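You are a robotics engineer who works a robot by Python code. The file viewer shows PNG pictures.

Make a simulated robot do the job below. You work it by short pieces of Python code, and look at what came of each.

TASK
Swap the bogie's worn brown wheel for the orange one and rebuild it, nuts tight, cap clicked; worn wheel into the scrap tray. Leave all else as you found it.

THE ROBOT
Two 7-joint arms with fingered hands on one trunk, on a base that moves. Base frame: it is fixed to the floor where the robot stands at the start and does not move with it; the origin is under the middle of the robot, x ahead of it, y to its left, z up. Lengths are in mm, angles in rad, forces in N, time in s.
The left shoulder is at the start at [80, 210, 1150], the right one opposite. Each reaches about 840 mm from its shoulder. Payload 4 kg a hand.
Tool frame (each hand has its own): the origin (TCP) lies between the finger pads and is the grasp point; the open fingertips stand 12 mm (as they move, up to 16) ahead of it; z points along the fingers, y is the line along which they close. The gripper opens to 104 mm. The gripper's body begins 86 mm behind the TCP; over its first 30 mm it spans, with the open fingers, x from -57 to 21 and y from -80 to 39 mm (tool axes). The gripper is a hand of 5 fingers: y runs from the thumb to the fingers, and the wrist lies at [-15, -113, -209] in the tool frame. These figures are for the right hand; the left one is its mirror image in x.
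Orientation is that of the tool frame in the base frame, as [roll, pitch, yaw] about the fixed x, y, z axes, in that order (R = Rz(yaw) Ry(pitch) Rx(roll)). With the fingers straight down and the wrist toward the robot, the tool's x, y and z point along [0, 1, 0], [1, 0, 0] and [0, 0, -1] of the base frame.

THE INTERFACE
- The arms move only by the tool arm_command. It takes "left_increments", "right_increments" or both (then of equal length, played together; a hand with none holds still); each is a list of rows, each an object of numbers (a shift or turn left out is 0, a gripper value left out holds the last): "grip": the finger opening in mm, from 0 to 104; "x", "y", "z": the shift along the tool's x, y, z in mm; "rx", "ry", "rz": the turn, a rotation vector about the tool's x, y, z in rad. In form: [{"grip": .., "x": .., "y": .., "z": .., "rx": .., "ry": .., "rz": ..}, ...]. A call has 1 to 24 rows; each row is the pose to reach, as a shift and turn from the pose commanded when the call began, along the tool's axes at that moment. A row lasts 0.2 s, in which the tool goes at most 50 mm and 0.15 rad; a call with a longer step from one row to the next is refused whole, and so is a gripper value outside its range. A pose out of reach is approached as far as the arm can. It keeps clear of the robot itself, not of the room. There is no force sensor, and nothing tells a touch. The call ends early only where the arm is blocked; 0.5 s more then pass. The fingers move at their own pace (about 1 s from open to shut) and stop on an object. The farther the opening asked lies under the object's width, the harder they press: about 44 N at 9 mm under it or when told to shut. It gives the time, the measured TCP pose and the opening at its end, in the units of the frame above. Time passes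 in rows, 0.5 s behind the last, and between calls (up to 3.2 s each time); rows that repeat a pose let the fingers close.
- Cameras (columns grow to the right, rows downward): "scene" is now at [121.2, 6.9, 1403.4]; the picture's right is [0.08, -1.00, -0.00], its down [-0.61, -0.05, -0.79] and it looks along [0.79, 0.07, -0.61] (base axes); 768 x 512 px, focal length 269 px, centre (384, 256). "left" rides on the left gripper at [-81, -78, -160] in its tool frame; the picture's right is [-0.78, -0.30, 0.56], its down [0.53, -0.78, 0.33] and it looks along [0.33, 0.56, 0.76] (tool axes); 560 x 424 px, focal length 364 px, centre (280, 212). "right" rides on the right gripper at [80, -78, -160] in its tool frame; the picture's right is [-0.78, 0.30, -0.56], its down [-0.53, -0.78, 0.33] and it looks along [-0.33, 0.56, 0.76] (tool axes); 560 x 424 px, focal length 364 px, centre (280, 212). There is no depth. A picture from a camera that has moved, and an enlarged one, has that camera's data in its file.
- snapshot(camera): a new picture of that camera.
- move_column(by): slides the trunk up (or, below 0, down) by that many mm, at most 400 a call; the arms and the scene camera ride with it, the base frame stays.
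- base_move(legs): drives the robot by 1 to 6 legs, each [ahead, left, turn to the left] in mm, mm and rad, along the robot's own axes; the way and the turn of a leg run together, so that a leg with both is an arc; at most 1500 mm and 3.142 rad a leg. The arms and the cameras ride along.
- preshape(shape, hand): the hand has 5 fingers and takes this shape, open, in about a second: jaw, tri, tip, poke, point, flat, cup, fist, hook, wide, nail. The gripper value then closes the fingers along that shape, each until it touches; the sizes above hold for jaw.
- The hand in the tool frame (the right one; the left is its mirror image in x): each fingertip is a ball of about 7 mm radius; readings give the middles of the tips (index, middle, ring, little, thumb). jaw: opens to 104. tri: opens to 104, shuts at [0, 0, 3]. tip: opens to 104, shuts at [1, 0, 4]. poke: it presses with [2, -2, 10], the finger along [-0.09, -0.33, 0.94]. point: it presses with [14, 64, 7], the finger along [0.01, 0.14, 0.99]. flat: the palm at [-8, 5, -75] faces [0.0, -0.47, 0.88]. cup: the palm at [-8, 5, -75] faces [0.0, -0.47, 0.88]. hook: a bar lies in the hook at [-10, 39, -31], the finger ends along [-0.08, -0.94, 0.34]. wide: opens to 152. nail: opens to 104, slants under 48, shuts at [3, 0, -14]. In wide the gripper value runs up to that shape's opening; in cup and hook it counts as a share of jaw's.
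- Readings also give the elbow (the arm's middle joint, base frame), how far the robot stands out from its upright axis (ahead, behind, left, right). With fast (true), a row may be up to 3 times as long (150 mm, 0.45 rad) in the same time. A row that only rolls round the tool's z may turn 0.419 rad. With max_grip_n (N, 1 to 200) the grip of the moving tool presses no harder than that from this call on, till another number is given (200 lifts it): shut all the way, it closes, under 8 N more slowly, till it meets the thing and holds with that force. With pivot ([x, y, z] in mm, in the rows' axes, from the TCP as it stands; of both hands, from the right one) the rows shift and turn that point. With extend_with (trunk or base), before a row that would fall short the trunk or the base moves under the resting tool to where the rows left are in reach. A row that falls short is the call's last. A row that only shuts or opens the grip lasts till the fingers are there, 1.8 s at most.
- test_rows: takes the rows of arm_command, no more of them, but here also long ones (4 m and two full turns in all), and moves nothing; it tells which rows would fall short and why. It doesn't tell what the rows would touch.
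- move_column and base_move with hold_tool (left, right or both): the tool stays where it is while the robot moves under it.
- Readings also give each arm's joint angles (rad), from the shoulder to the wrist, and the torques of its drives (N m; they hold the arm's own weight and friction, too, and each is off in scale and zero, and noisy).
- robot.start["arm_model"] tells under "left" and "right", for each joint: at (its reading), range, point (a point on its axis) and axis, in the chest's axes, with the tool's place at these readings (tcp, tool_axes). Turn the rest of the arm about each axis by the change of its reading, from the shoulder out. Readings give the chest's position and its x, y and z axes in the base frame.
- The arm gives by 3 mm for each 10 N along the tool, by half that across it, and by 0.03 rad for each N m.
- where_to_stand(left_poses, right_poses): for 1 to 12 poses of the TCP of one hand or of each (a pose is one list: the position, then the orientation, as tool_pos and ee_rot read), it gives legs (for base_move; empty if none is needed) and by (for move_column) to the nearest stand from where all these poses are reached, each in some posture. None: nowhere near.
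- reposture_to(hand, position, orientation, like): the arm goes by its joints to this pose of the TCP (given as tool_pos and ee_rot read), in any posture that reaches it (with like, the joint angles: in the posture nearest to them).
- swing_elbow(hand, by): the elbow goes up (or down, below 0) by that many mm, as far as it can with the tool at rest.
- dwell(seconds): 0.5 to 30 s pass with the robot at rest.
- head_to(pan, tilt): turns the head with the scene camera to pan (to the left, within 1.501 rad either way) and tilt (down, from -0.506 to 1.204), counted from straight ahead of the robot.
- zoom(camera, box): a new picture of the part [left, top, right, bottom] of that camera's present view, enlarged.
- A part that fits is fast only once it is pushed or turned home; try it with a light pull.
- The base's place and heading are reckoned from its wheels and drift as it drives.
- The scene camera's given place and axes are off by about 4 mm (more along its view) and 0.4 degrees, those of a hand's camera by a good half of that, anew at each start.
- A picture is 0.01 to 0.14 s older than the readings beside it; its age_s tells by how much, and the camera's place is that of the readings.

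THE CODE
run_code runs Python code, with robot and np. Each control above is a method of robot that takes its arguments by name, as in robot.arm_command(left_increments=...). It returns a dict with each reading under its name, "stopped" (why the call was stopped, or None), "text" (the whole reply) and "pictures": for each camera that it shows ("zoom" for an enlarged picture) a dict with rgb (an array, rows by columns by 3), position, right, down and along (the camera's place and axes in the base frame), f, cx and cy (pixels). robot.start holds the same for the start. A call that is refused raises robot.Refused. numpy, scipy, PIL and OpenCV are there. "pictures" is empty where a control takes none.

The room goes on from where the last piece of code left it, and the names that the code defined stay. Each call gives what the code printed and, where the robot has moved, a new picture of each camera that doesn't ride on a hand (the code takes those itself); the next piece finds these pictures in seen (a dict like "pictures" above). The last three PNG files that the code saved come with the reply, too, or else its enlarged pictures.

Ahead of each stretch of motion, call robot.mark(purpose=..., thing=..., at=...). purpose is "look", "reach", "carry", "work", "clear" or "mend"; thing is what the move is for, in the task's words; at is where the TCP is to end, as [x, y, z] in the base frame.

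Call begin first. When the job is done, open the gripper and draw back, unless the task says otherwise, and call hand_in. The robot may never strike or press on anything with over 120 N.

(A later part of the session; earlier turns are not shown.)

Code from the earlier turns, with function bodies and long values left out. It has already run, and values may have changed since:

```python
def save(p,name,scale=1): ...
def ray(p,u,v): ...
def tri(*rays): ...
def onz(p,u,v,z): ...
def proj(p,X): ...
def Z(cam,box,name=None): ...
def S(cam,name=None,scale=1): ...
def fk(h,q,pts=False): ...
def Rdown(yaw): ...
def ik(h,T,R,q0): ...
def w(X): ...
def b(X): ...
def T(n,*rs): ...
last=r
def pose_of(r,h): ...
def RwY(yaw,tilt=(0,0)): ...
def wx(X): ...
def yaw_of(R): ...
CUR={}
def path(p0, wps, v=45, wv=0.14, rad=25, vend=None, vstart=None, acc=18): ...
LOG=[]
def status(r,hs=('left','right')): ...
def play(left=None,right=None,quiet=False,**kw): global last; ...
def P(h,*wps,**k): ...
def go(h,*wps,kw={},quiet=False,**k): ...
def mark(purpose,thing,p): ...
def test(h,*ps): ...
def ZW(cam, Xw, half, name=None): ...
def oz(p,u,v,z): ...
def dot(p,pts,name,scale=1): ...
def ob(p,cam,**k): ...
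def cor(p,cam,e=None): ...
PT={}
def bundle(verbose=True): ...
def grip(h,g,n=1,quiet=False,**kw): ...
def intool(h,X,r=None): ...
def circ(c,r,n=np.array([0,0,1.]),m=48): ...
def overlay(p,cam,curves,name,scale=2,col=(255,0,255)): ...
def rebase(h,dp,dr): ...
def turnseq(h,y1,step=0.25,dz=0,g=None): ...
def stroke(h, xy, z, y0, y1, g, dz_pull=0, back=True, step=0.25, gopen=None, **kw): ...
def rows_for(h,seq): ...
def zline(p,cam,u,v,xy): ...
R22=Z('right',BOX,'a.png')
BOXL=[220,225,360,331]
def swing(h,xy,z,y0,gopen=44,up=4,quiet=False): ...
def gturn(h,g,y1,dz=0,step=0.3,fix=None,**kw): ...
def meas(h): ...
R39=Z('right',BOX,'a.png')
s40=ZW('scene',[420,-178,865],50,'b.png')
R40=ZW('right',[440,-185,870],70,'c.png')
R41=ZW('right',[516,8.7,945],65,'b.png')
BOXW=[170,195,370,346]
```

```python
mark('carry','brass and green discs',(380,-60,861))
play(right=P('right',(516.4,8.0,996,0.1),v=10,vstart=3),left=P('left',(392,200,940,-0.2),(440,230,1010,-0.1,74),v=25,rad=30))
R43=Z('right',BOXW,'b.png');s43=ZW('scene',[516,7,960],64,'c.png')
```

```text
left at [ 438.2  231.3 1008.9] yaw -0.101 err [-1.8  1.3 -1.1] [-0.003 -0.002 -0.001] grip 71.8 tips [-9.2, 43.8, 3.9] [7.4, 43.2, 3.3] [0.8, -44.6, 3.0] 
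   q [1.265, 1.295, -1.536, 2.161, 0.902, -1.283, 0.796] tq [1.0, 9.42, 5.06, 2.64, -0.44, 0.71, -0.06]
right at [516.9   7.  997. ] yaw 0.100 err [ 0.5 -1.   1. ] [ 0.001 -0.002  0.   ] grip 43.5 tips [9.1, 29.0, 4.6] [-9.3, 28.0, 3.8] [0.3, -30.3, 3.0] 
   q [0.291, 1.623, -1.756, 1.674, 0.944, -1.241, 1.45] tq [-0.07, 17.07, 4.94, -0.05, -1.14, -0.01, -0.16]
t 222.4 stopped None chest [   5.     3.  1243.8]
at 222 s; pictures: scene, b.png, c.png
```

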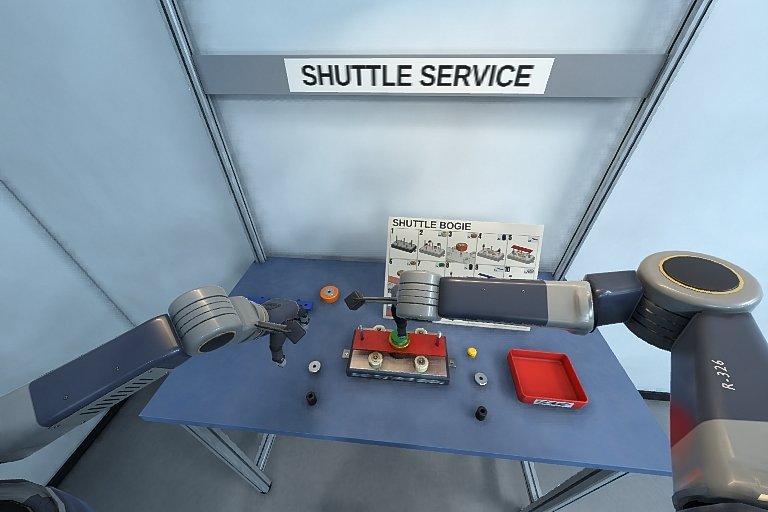

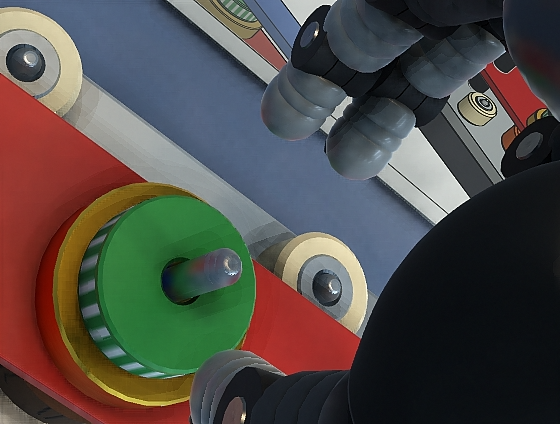

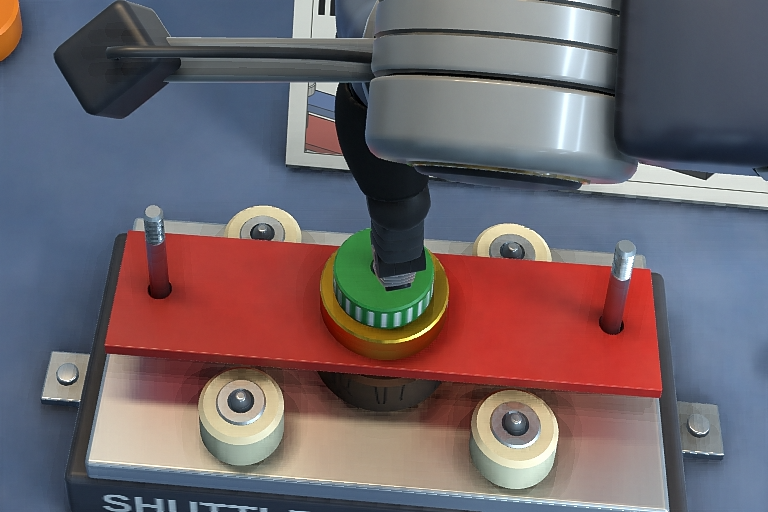

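```python
mark('mend','brass and green discs',(516.4,8.0,935.2))
go('right',(516.4,8.0,975,0.1,68),(516.4,8.0,935.2,0.1),v=16,rad=1)
grip('right',37,max_grip_n=30)
R42=Z('right',BOXW,'a.png');r42=last
mark('carry','brass and green discs',(380,-60,861))
go('right',(516.4,8.0,945,0.1),v=4,vstart=3)
R43=Z('right',BOXW,'b.png')
```

```text
right at [515.    8.3 935.9] yaw 0.100 err [-1.4  0.3  0.7] [ 0.001 -0.002  0.   ] grip 66.4 tips [8.7, 41.3, 2.9] [-8.7, 41.2, 3.8] [0.0, -42.7, 3.0] 
   q [0.267, 1.511, -1.873, 1.627, 0.806, -1.159, 1.527] tq [-0.22, 16.26, 5.26, 0.32, -1.36, 0.08, -0.14]
t 223.9 stopped None chest [   5.8    3.6 1244.5]
right at [515.1   8.6 936.4] yaw 0.100 err [-1.3  0.6  1.2] [ 0.003 -0.002  0.   ] grip 45.4 tips [8.4, 30.4, 4.2] [-8.7, 30.3, 4.1] [0.3, -30.4, 2.9] 
   q [0.267, 1.511, -1.871, 1.625, 0.806, -1.159, 1.525] tq [0.03, 17.35, 4.92, 0.3, -1.35, -0.01, -0.07]
t 225.0 stopped None chest [   5.6    3.7 1244.5]
right at [516.6   8.5 944.2] yaw 0.100 err [ 0.2  0.5 -0.8] [ 0.003 -0.001  0.   ] grip 42.1 tips [9.0, 29.4, 3.3] [-9.3, 28.9, 3.8] [-0.5, -29.9, 3.4] 
   q [0.271, 1.527, -1.852, 1.635, 0.827, -1.175, 1.513] tq [0.29, 18.68, 5.98, 0.16, -1.88, 0.09, -0.04]
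t 226.1 stopped None chest [   6.     3.7 1244.5]
at 226 s; pictures: scene, a.png, b.png
```

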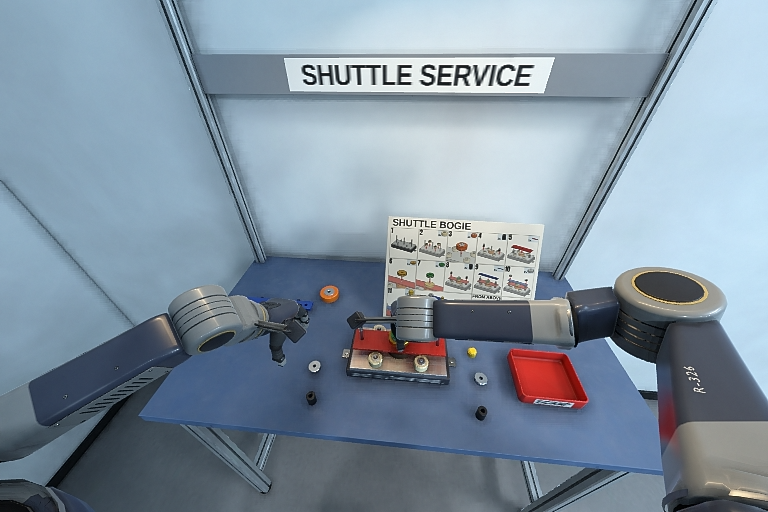

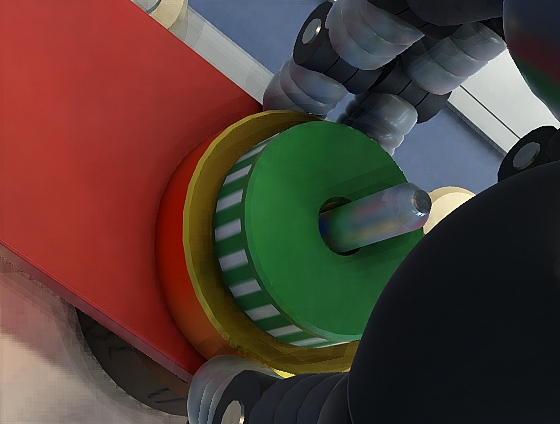

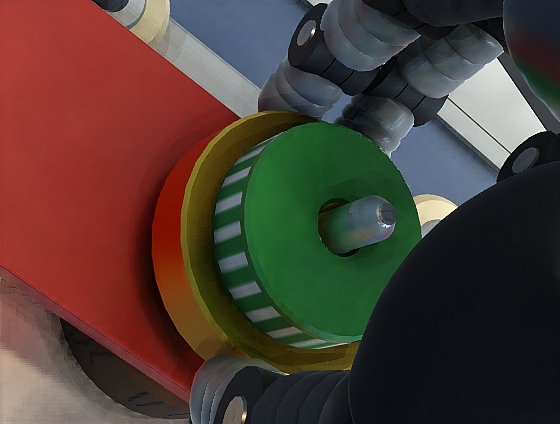

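```python
s1_=P('right',(516.2,8.0,995,0.1),v=12,vstart=4,vend=10)
s2_=path(s1_[-1][0],[(514,7,1003,0.1),(378,-62,1000,0.1),(378,-62,863,0.1)],rad=45,v=32,vstart=10,vend=4,acc=10)
play(right=s1_+s2_)
R44=Z('right',BOXW,'a.png');s44=ZW('scene',[516,7,940],64,'b.png')
```

```text
right at [378.8 -62.1 862.6] yaw 0.100 err [ 0.8 -0.1 -0.4] [ 0.001 -0.002  0.   ] grip 40.5 tips [9.0, 29.4, 3.3] [-9.3, 28.9, 3.8] [-0.5, -29.9, 3.4] 
   q [0.469, 1.353, -2.227, 2.054, 0.347, -1.29, 1.934] tq [0.26, 13.93, 4.31, 3.07, -1.51, -0.34, -0.07]
t 230.0 stopped None chest [   4.1    3.7 1244.2]
at 230 s; pictures: scene, a.png, b.png
```

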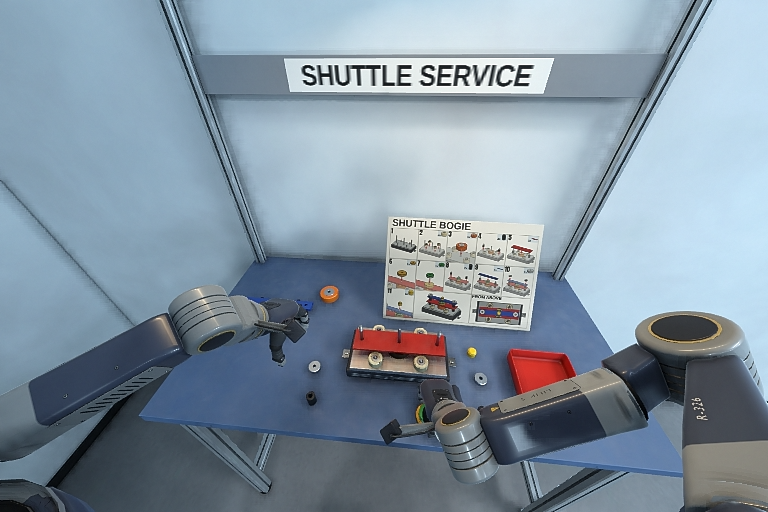

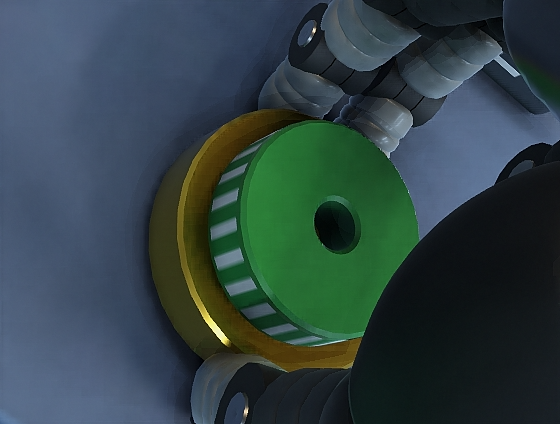

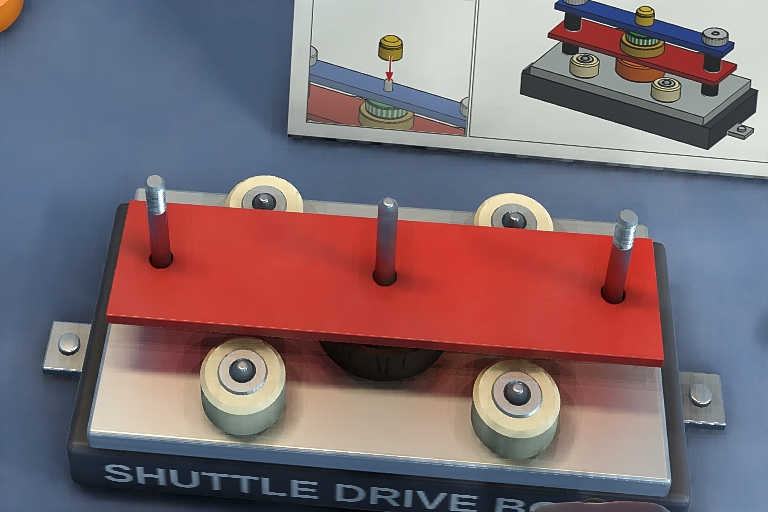

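```python
go('right',(378,-62,860.5,0.1),v=2)
R45=Z('right',BOXW,'a.png')
```

```text
right at [377.1 -62.5 861.4] yaw 0.100 err [-0.9 -0.5  0.9] [ 0.003 -0.001  0.   ] grip 41.0 tips [9.0, 29.4, 3.3] [-9.3, 28.9, 3.8] [-0.5, -29.9, 3.4] 
   q [0.468, 1.349, -2.227, 2.051, 0.347, -1.288, 1.932] tq [-0.25, 12.84, 4.22, 2.37, -1.18, -0.14, -0.14]
t 230.7 stopped None chest [   4.     3.8 1244.3]
at 231 s; pictures: scene, a.png
```

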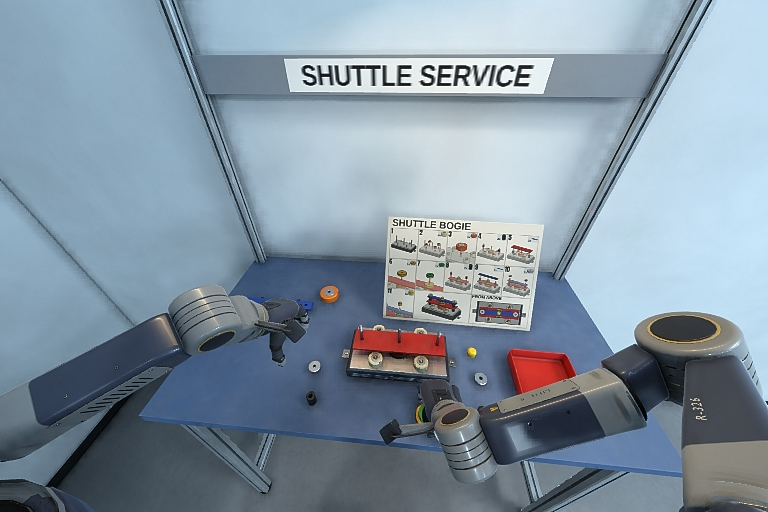

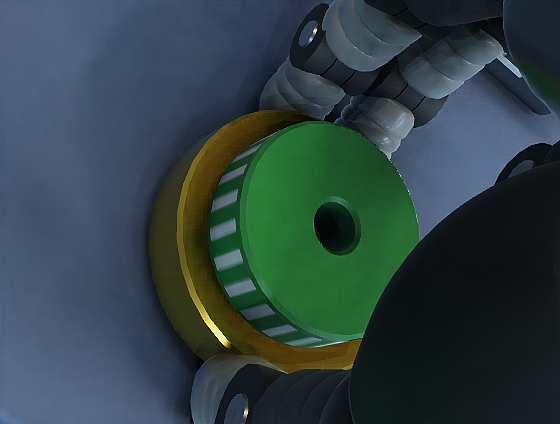

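```python
mark('clear','brass and green discs',(480,-215,1010))
grip('right',64,quiet=True)
R46=Z('right',BOXW,'a.png');r46=last
mark('reach','red plate',(517.2,8.4,990))
sr=P('right',(378,-62,960,0.1),(480,-215,1010,0.9,76),rad=45)
sl=[(CUR['left'].copy(),None)]*5+P('left',(517.2,8.4,1015,0),(517.2,8.4,990,0),rad=25)
play(right=sr,left=sl)
L47=S('left','b.png',2);s47=ZW('scene',[400,-62,865],50,'c.png')
```

```text
left at [515.6   8.7 990.3] yaw 0.002 err [-1.6  0.3  0.3] [0.001 0.005 0.002] grip 71.8 tips [-9.2, 43.8, 3.9] [7.4, 43.2, 3.3] [0.8, -44.6, 3.0] 
   q [0.307, 1.311, -1.491, 1.672, 0.691, -1.518, 1.33] tq [1.34, 12.92, 5.62, 2.72, -0.61, 0.35, -0.08]
right at [ 478.  -214.5 1009.8] yaw 0.896 err [-2.   0.5 -0.2] [ 0.005  0.001 -0.004] grip 74.0 tips [8.8, 45.1, 3.6] [-8.8, 44.3, 3.6] [-0.3, -45.5, 2.2] 
   q [1.182, 1.332, -1.463, 1.758, 1.588, -1.108, -0.387] tq [0.1, 13.94, 5.57, 1.58, 0.36, 0.62, -0.05]
t 236.9 stopped None chest [4.500e+00 1.200e+00 1.244e+03]
at 237 s; pictures: scene, a.png, b.png, c.png
```

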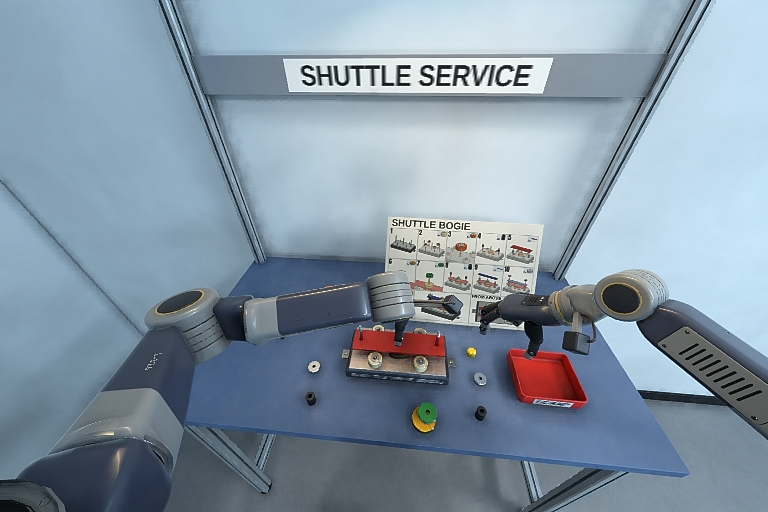

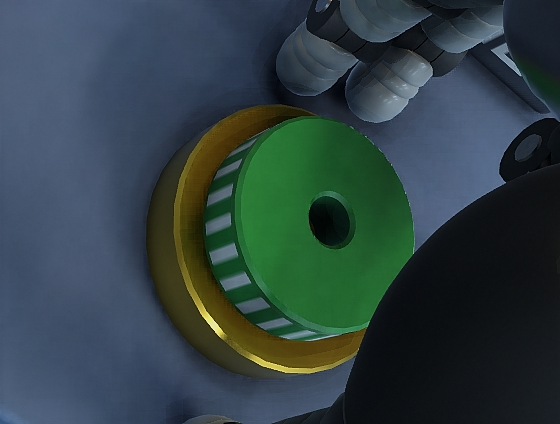

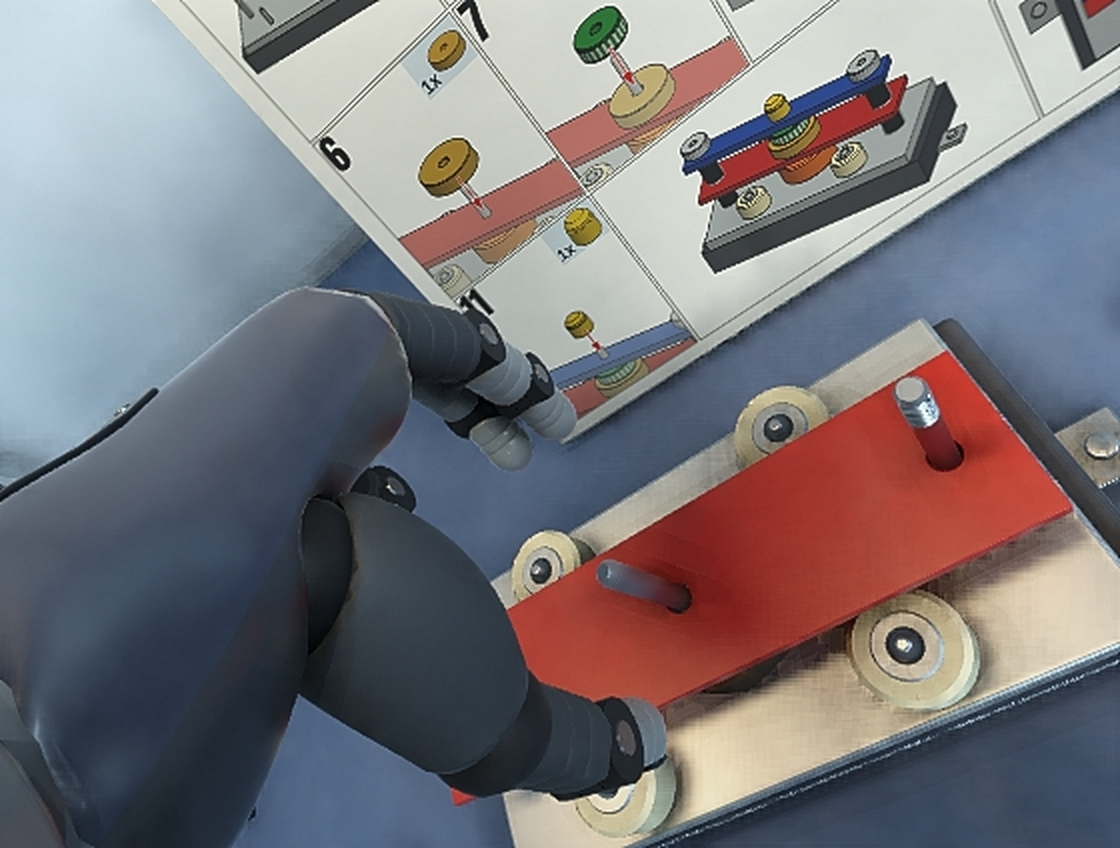

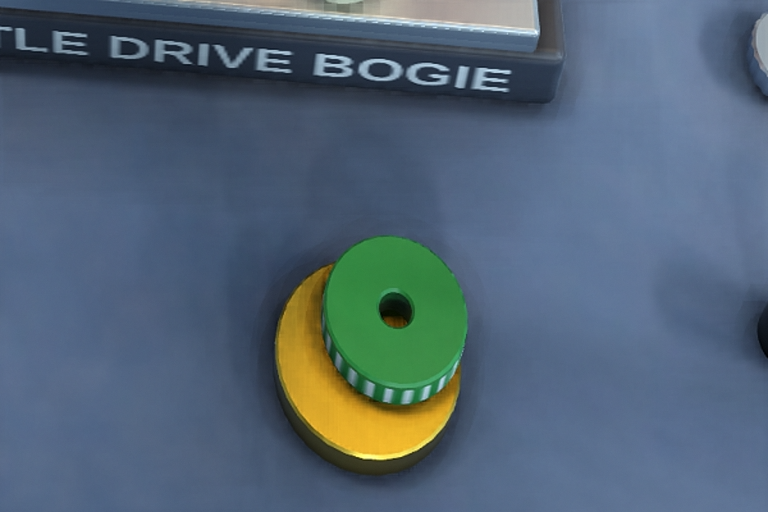

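```python
q=cor(s47,'scene')
print('green',oz(q,396,308,873.5),'gold',oz(q,369,358,861.5),'at release',oz(cor(R46,'right'),332,219,873.5))
for c,r in LOG[-3:]: print(c,r['t'],w(r['right_tool_pos']))
print(np.array([np.r_[p,g or 0] for p,g in sr]).round(2))
ZW('scene',[385,-66,865],25,'a.png');S('right','b.png',2)
```

```text
green [381.58 -61.08 873.5 ] gold [372.7  -54.28 861.5 ] at release [380.31 -60.21 873.5 ]
{'left': array([ 4.40e+02,  2.30e+02,  1.01e+03, -1.00e-01]), 'right': array([ 3.780e+02, -6.200e+01,  8.605e+02,  1.000e-01])} 230.7 [377.1 -62.5 861.4]
{'left': array([ 4.40e+02,  2.30e+02,  1.01e+03, -1.00e-01]), 'right': array([ 3.780e+02, -6.200e+01,  8.605e+02,  1.000e-01])} 232.2 [376.9 -62.5 861. ]
{'left': array([517.2,   8.4, 990. ,   0. ]), 'right': array([ 4.80e+02, -2.15e+02,  1.01e+03,  9.00e-01])} 236.9 [ 478.  -214.5 1009.8]
[[ 3.78000e+02 -6.20000e+01  8.78470e+02  1.00000e-01  0.00000e+00]
 [ 3.78000e+02 -6.20000e+01  9.13100e+02  1.00000e-01  0.00000e+00]
 [ 3.84850e+02 -7.22700e+01  9.53580e+02  1.50000e-01  7.60000e+01]
 [ 4.01940e+02 -9.79100e+01  9.71730e+02  2.90000e-01  0.00000e+00]
 [ 4.19110e+02 -1.23670e+02  9.80150e+02  4.20000e-01  0.00000e+00]
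 [ 4.36290e+02 -1.49430e+02  9.88570e+02  5.60000e-01  0.00000e+00]
 [ 4.52860e+02 -1.74280e+02  9.96690e+02  6.90000e-01  0.00000e+00]
 [ 4.65860e+02 -1.93790e+02  1.00307e+03  7.90000e-01  0.00000e+00]
 [ 4.74900e+02 -2.07340e+02  1.00750e+03  8.60000e-01  0.00000e+00]
 [ 4.80000e+02 -2.15000e+02  1.01000e+03  9.00000e-01  0.00000e+00]]
at 237 s; pictures: a.png, b.png
```

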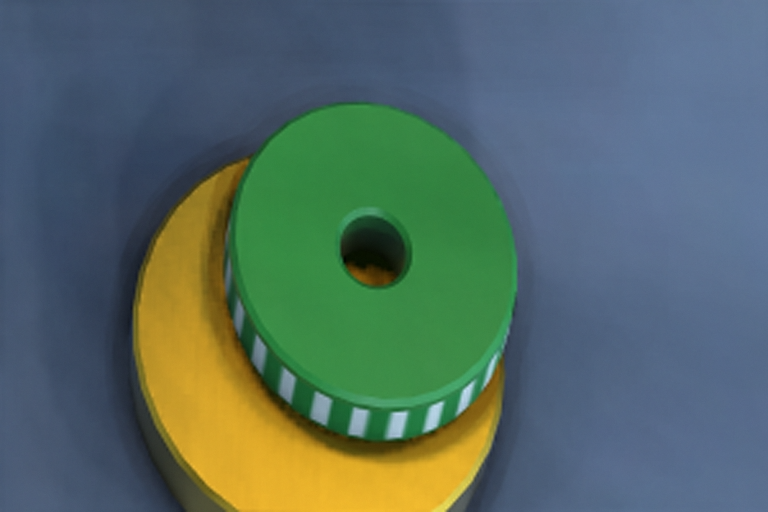

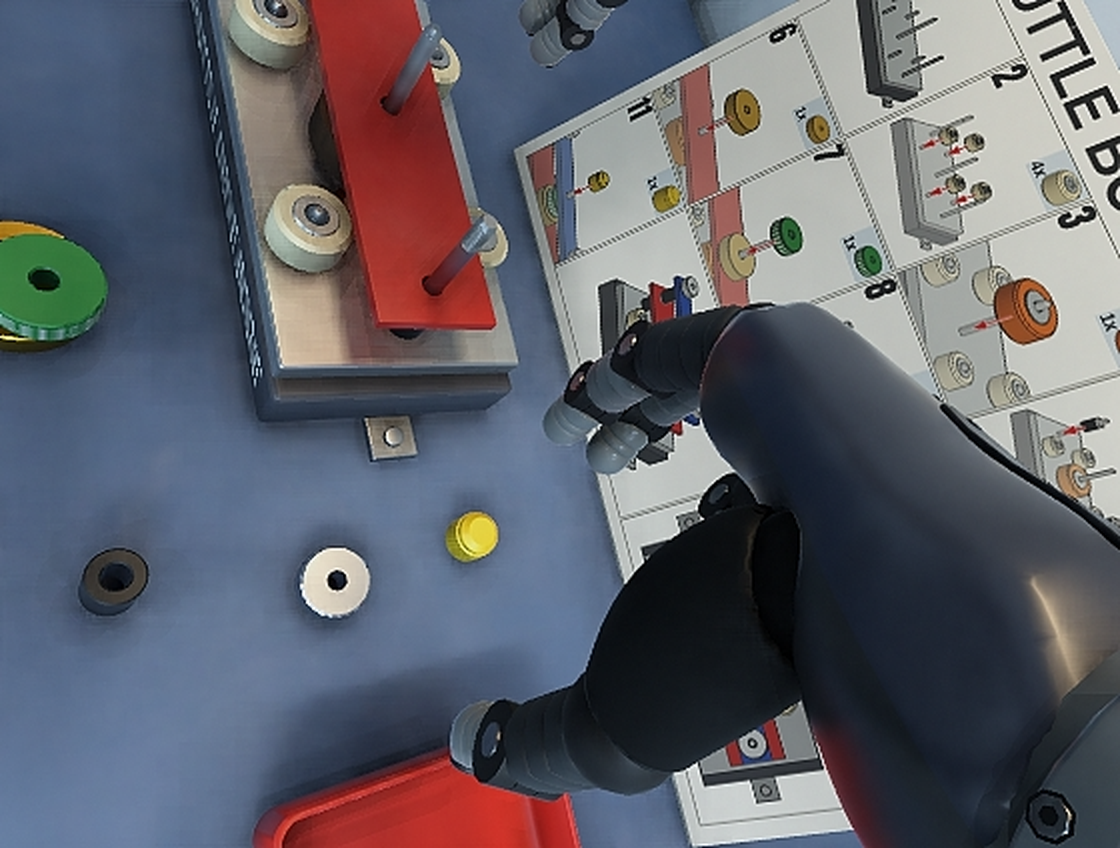

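```python
mark('reach','red plate',(517.2,8.4,925.5))
go('left',(517.2,8.4,925.5,0),v=20)
La=S('left');Lb=ZW('left',[516,8.7,925],90,'a.png');Rb=ZW('right',[516,8.7,925],60,'b.png')
```

```text
left at [517.8   8.1 924.8] yaw 0.002 err [ 0.6 -0.3 -0.7] [0.003 0.005 0.002] grip 71.8 tips [-9.2, 43.8, 3.9] [7.4, 43.2, 3.3] [0.8, -44.6, 3.0] 
   q [0.316, 1.197, -1.611, 1.613, 0.564, -1.398, 1.375] tq [0.7, 12.58, 5.97, 3.86, -0.7, 0.26, -0.01]
t 238.0 stopped None chest [4.5000e+00 1.2000e+00 1.2442e+03]
at 238 s; pictures: scene, a.png, b.png
```

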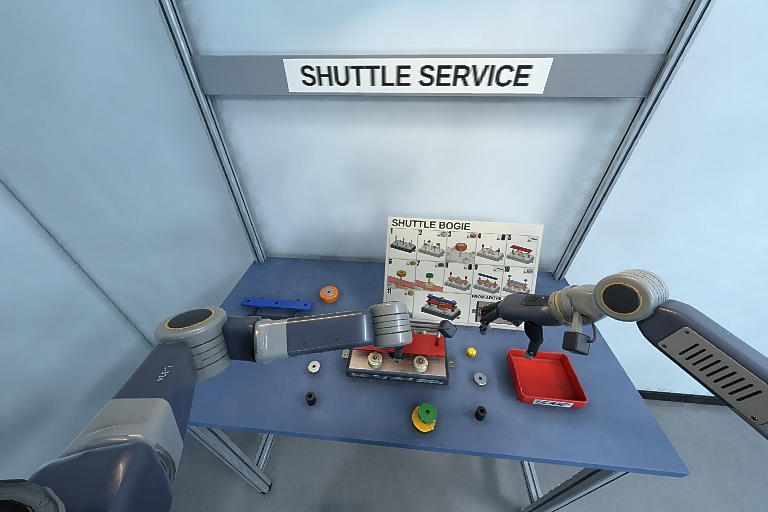

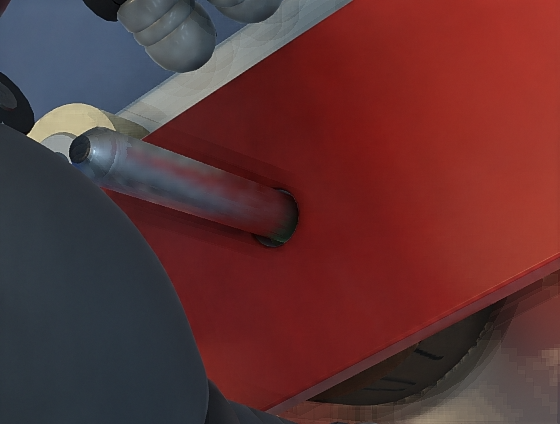

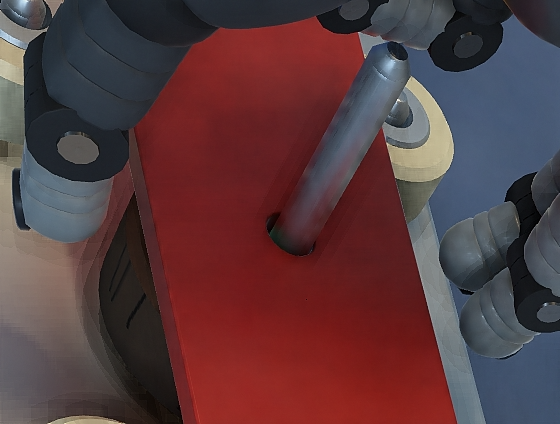

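```python
def tipsW(h,r=None):
    r=r or last;t,R=pose_of(r,h);return [t+R@np.array(x) for x in r[h+'_fingertips']]
tp=tipsW('left');q=cor(Rb,'right')
for i,uv in ((0,(492,326)),(1,(471,257)),(4,(66,203))):
    print(w(tp[i]),proj(q,tp[i]).round(0),uv,zline(Rb,'right',*uv,wx(tp[i])[:2]))
print(zline(Rb,'right',291,234,[516,8.7]),zline(Rb,'right',397,50,[516,8.7]),zline(Lb,'left',274,218,[516,8.7]),zline(Lb,'left',79,150,[516,8.7]))
```

```text
[561.6  -1.  920.7] [493. 326.] (492, 326) [561.6  -1.  920.5]
[561.   15.6 921.3] [474. 258.] (471, 257) [560.5  16.  921. ]
[473.2   8.8 922. ] [ 68. 195.] (66, 203) [473.4   8.7 920.1]
[516.    8.7 924.3] [516.3   8.5 972.9] [515.3   9.4 923.3] [515.6   9.1 972.6]
at 238 s; pictures: none, as the robot has not moved
```

```python
grip('left',46,max_grip_n=28)
L48=S('left','a.png',2);l48=last
mark('carry','red plate',(578,391,868))
go('left',(517.2,8.4,936,0),v=4,vstart=3)
L49=S('left','b.png',2)
```

```text
left at [516.    8.  925.9] yaw 0.002 err [-1.2 -0.4  0.4] [0.001 0.005 0.002] grip 45.9 tips [-8.7, 32.0, 4.4] [7.7, 33.0, 3.9] [0.4, -32.3, 3.4] 
   q [0.316, 1.197, -1.611, 1.614, 0.564, -1.4, 1.375] tq [1.2, 13.59, 6.29, 2.58, -0.78, 0.31, -0.06]
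t 239.1 stopped None chest [   4.2    1.3 1244.2]
left at [516.9   9.5 937.3] yaw 0.002 err [-0.3  1.1  1.3] [0.001 0.005 0.002] grip 48.7 tips [-8.7, 32.0, 4.4] [7.7, 33.0, 3.9] [-0.4, -32.8, 2.6] 
   q [0.318, 1.211, -1.592, 1.628, 0.581, -1.421, 1.367] tq [0.5, 13.78, 6.59, 3.06, -0.97, 0.5, -0.1]
t 240.2 stopped None chest [4.6000e+00 1.2000e+00 1.2441e+03]
at 240 s; pictures: scene, a.png, b.png
```

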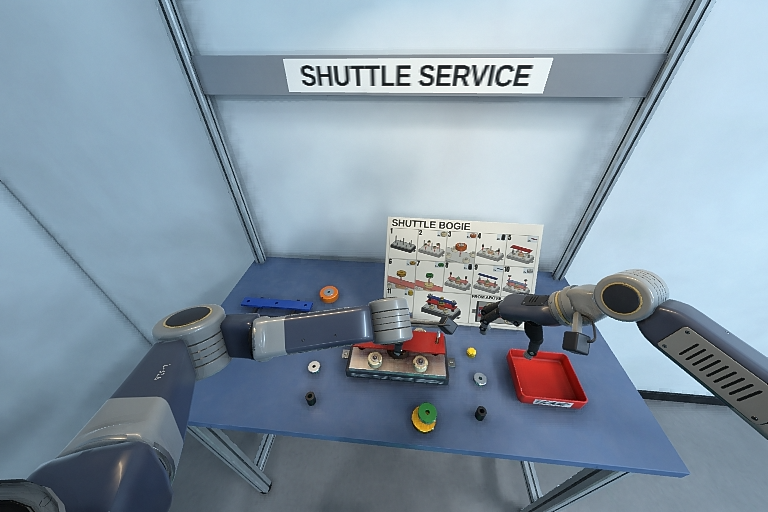

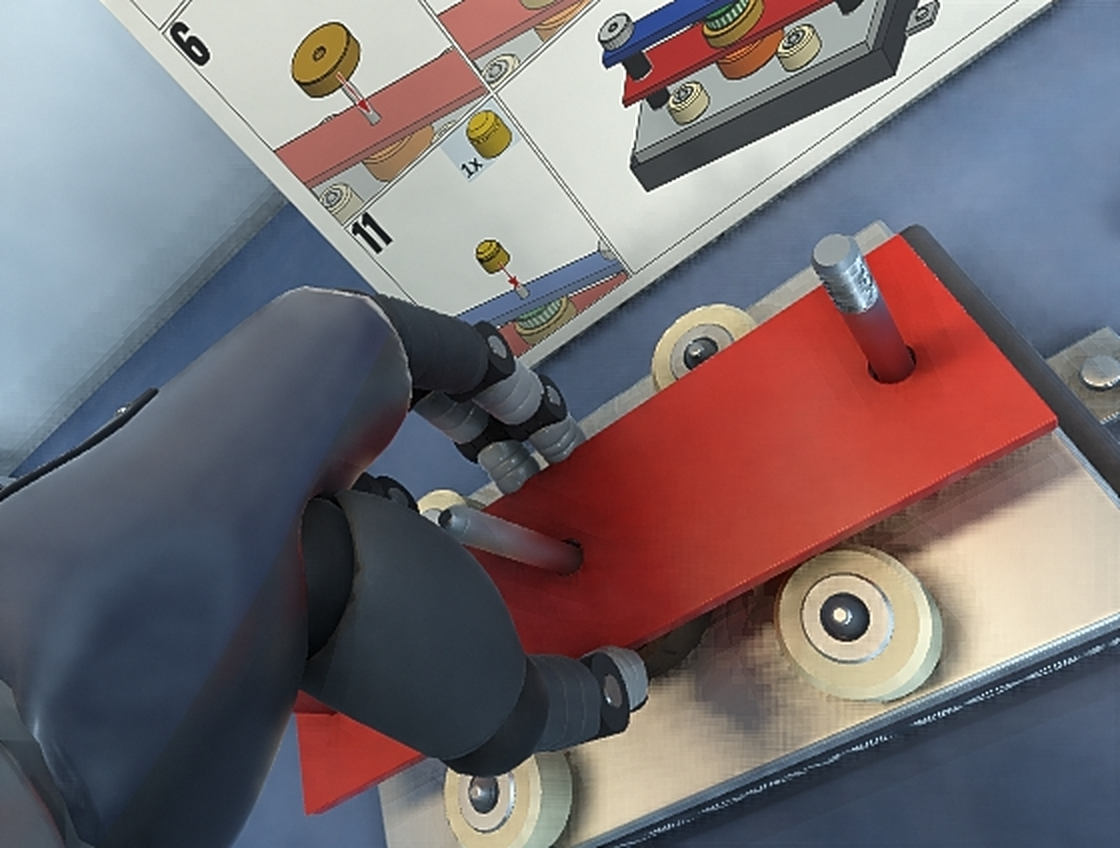

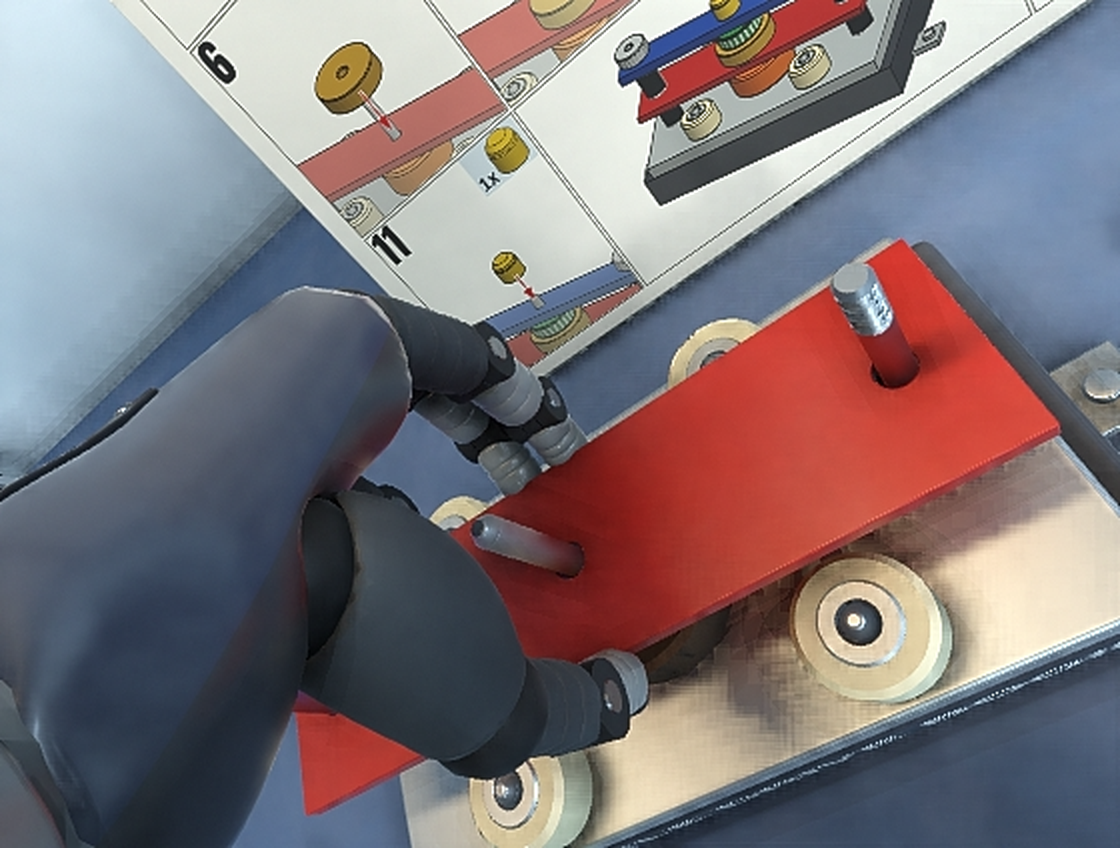

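```python
go('left',(517.2,8.4,993,0,42),v=10,vstart=3,kw=dict(max_grip_n=28))
L50=S('left','a.png',2);s50=ZW('scene',[516,7,950],64,'b.png');l50=last
```

```text
left at [517.4   8.4 992.8] yaw 0.002 err [ 0.2 -0.  -0.2] [0.001 0.005 0.002] grip 46.9 tips [-8.7, 32.0, 4.4] [9.0, 31.7, 3.4] [1.2, -32.9, 3.0] 
   q [0.305, 1.312, -1.482, 1.676, 0.695, -1.527, 1.325] tq [1.27, 13.04, 6.13, 2.56, -0.83, 0.39, -0.11]
t 241.9 stopped None chest [5.7000e+00 7.0000e-01 1.2439e+03]
at 242 s; pictures: scene, a.png, b.png
```

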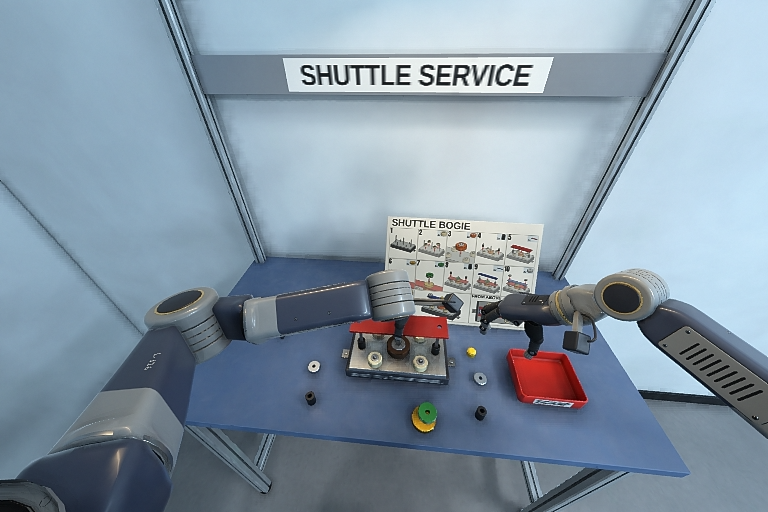

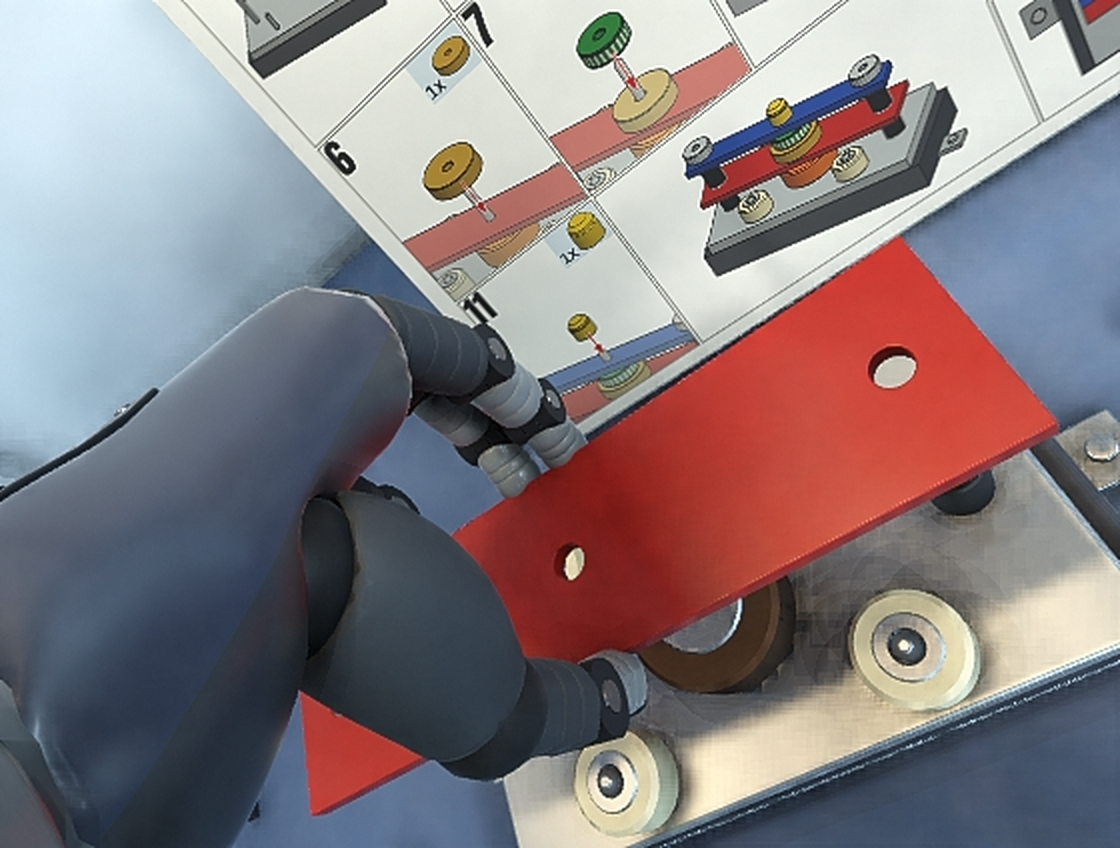

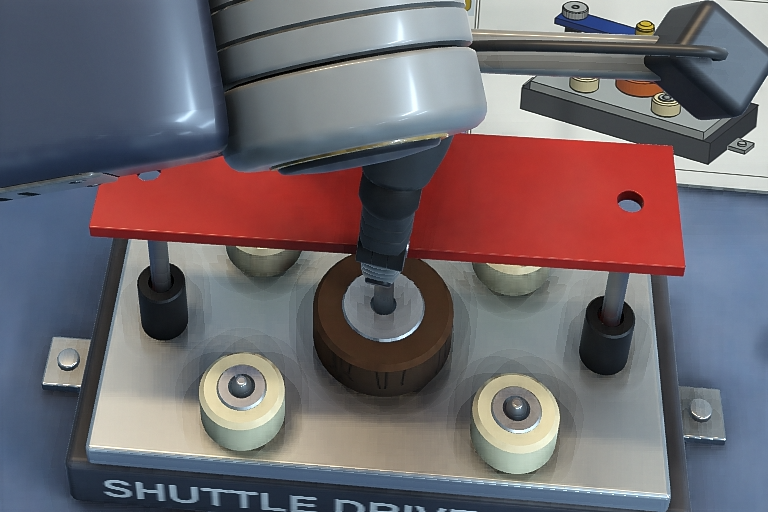

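```python
sl=P('left',(520,30,1003,0),(579,391,985,0),(579,391,872,0),rad=45,v=40,vend=4,acc=14)
sr=[(CUR['right'].copy(),None)]*6+P('right',(516.4,8.0,1015,0.1),(516.4,8.0,990,0.1),rad=25,v=40)
play(left=sl,right=sr)
L51=S('left','a.png',2);R51=ZW('right',[516,8.7,925],75,'b.png')
```

```text
left at [577.5 390.4 871.3] yaw 0.002 err [-1.5 -0.6 -0.7] [-0.003 -0.005  0.002] grip 45.5 tips [-8.7, 32.2, 3.9] [9.0, 31.7, 3.4] [0.3, -33.5, 3.0] 
   q [1.173, 1.114, -1.576, 1.297, 1.0, -0.805, 0.215] tq [0.91, 14.36, 6.52, 3.99, 0.11, 1.18, -0.11]
right at [515.1   8.3 991.1] yaw 0.101 err [-1.3  0.3  1.1] [ 0.001 -0.002  0.001] grip 74.0 tips [8.8, 45.1, 3.6] [-8.8, 44.3, 3.6] [-0.3, -45.5, 2.2] 
   q [0.312, 1.367, -1.541, 1.677, 0.747, -1.422, 1.286] tq [-0.08, 16.15, 5.37, 1.19, -1.26, 0.17, -0.07]
t 246.1 stopped None chest [   5.4    4.  1243.6]
at 246 s; pictures: scene, a.png, b.png
```

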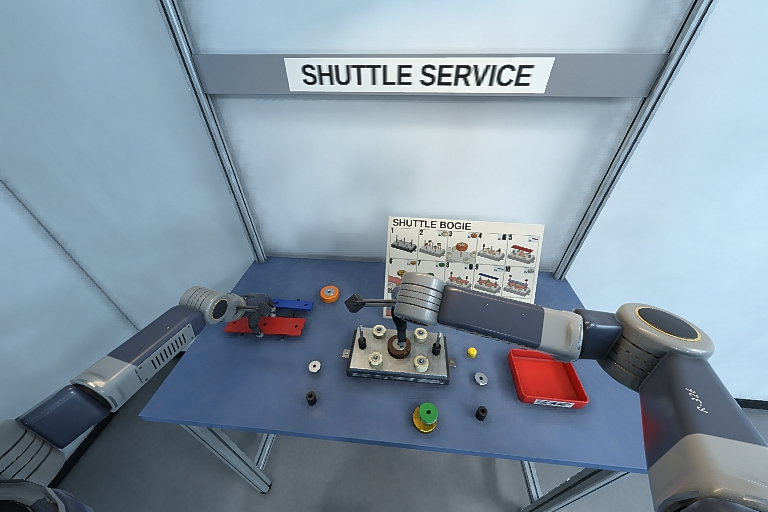

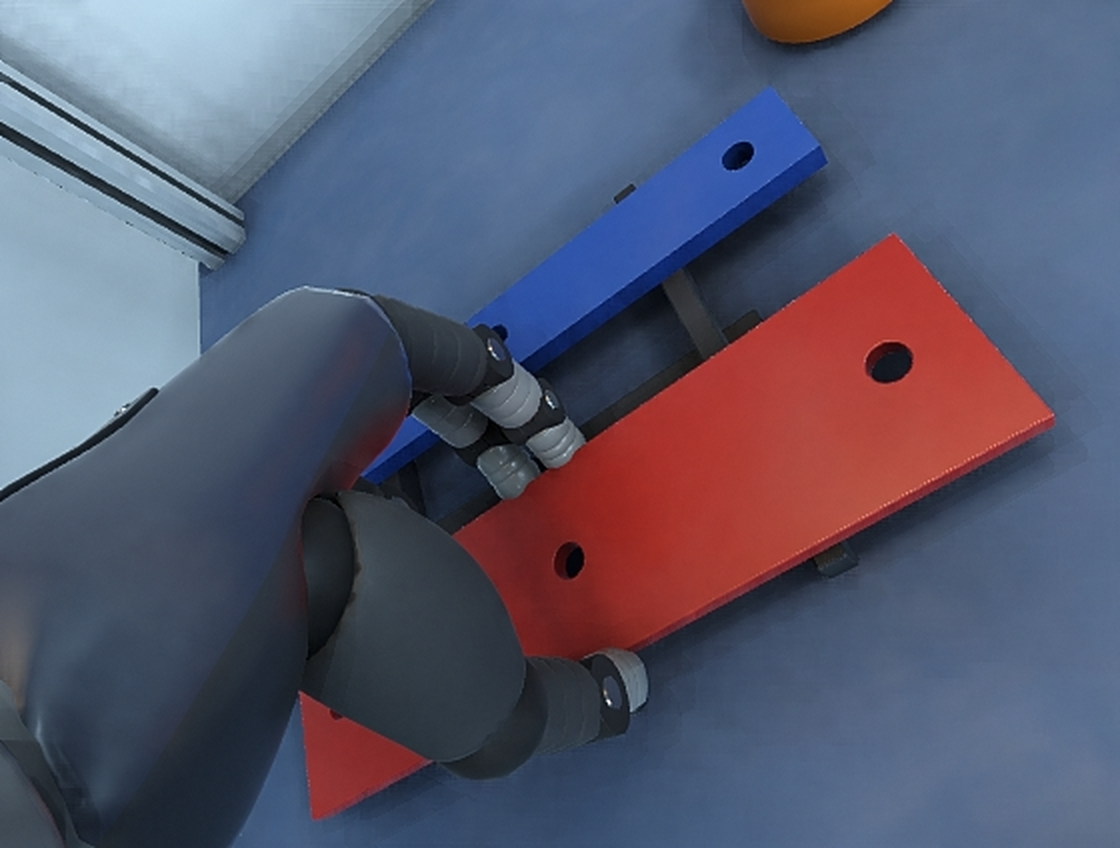

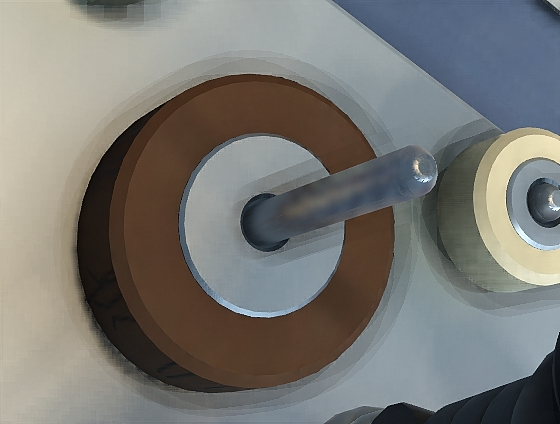

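```python
print(zline(R51,'right',265,222,[516,8.7]),zline(R51,'right',423,171,[516,8.7]))
mark('reach','brown wheel',(516.6,8.0,911))
play(left=P('left',(579,391,870.6,0),v=3),right=P('right',(516.6,8.0,911,0.1),v=20))
play(left=[(CUR['left'].copy(),68)],right=[(CUR['right'].copy(),42)],max_grip_n=25)
L52=S('left','a.png',2);l52=last;R52=Z('right',BOXW,'b.png');r52=last
```

```text
[516.2   8.9 914.6] [515.8   8.4 972.3]
left at [579.1 392.2 870.5] yaw 0.001 err [ 0.1  1.2 -0.1] [-0.002 -0.004  0.001] grip 45.8 tips [-8.7, 32.2, 3.7] [7.6, 32.5, 3.5] [0.3, -33.5, 3.0] 
   q [1.169, 1.108, -1.58, 1.288, 0.997, -0.798, 0.213] tq [1.14, 14.15, 6.38, 4.1, 0.01, 1.17, -0.06]
right at [515.    8.8 911.7] yaw 0.101 err [-1.6  0.8  0.7] [ 0.001 -0.002  0.001] grip 74.0 tips [8.8, 45.1, 3.6] [-8.8, 44.3, 3.6] [-0.3, -45.5, 2.2] 
   q [0.312, 1.229, -1.695, 1.597, 0.585, -1.274, 1.356] tq [0.12, 15.5, 4.84, 1.99, -1.38, 0.12, -0.07]
t 247.6 stopped None chest [   5.5    4.3 1245. ]
left at [579.  391.6 869.8] yaw 0.004 err [ 0.   0.6 -0.8] [-0.001 -0.004  0.004] grip 68.2 tips [-9.6, 41.4, 4.1] [8.5, 40.3, 4.3] [0.4, -43.4, 3.2] 
   q [1.169, 1.108, -1.578, 1.29, 0.998, -0.798, 0.211] tq [1.51, 13.42, 5.76, 4.07, 0.05, 0.91, -0.04]
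right at [515.1   8.6 911.8] yaw 0.101 err [-1.5  0.6  0.8] [ 0.001 -0.002  0.001] grip 46.0 tips [10.2, 33.1, 4.5] [-9.1, 32.7, 3.9] [0.1, -31.3, 3.4] 
   q [0.312, 1.229, -1.695, 1.597, 0.585, -1.274, 1.354] tq [0.13, 16.54, 5.38, 2.21, -1.4, 0.18, -0.07]
t 249.1 stopped None chest [   5.4    4.1 1244.9]
at 249 s; pictures: scene, a.png, b.png
```

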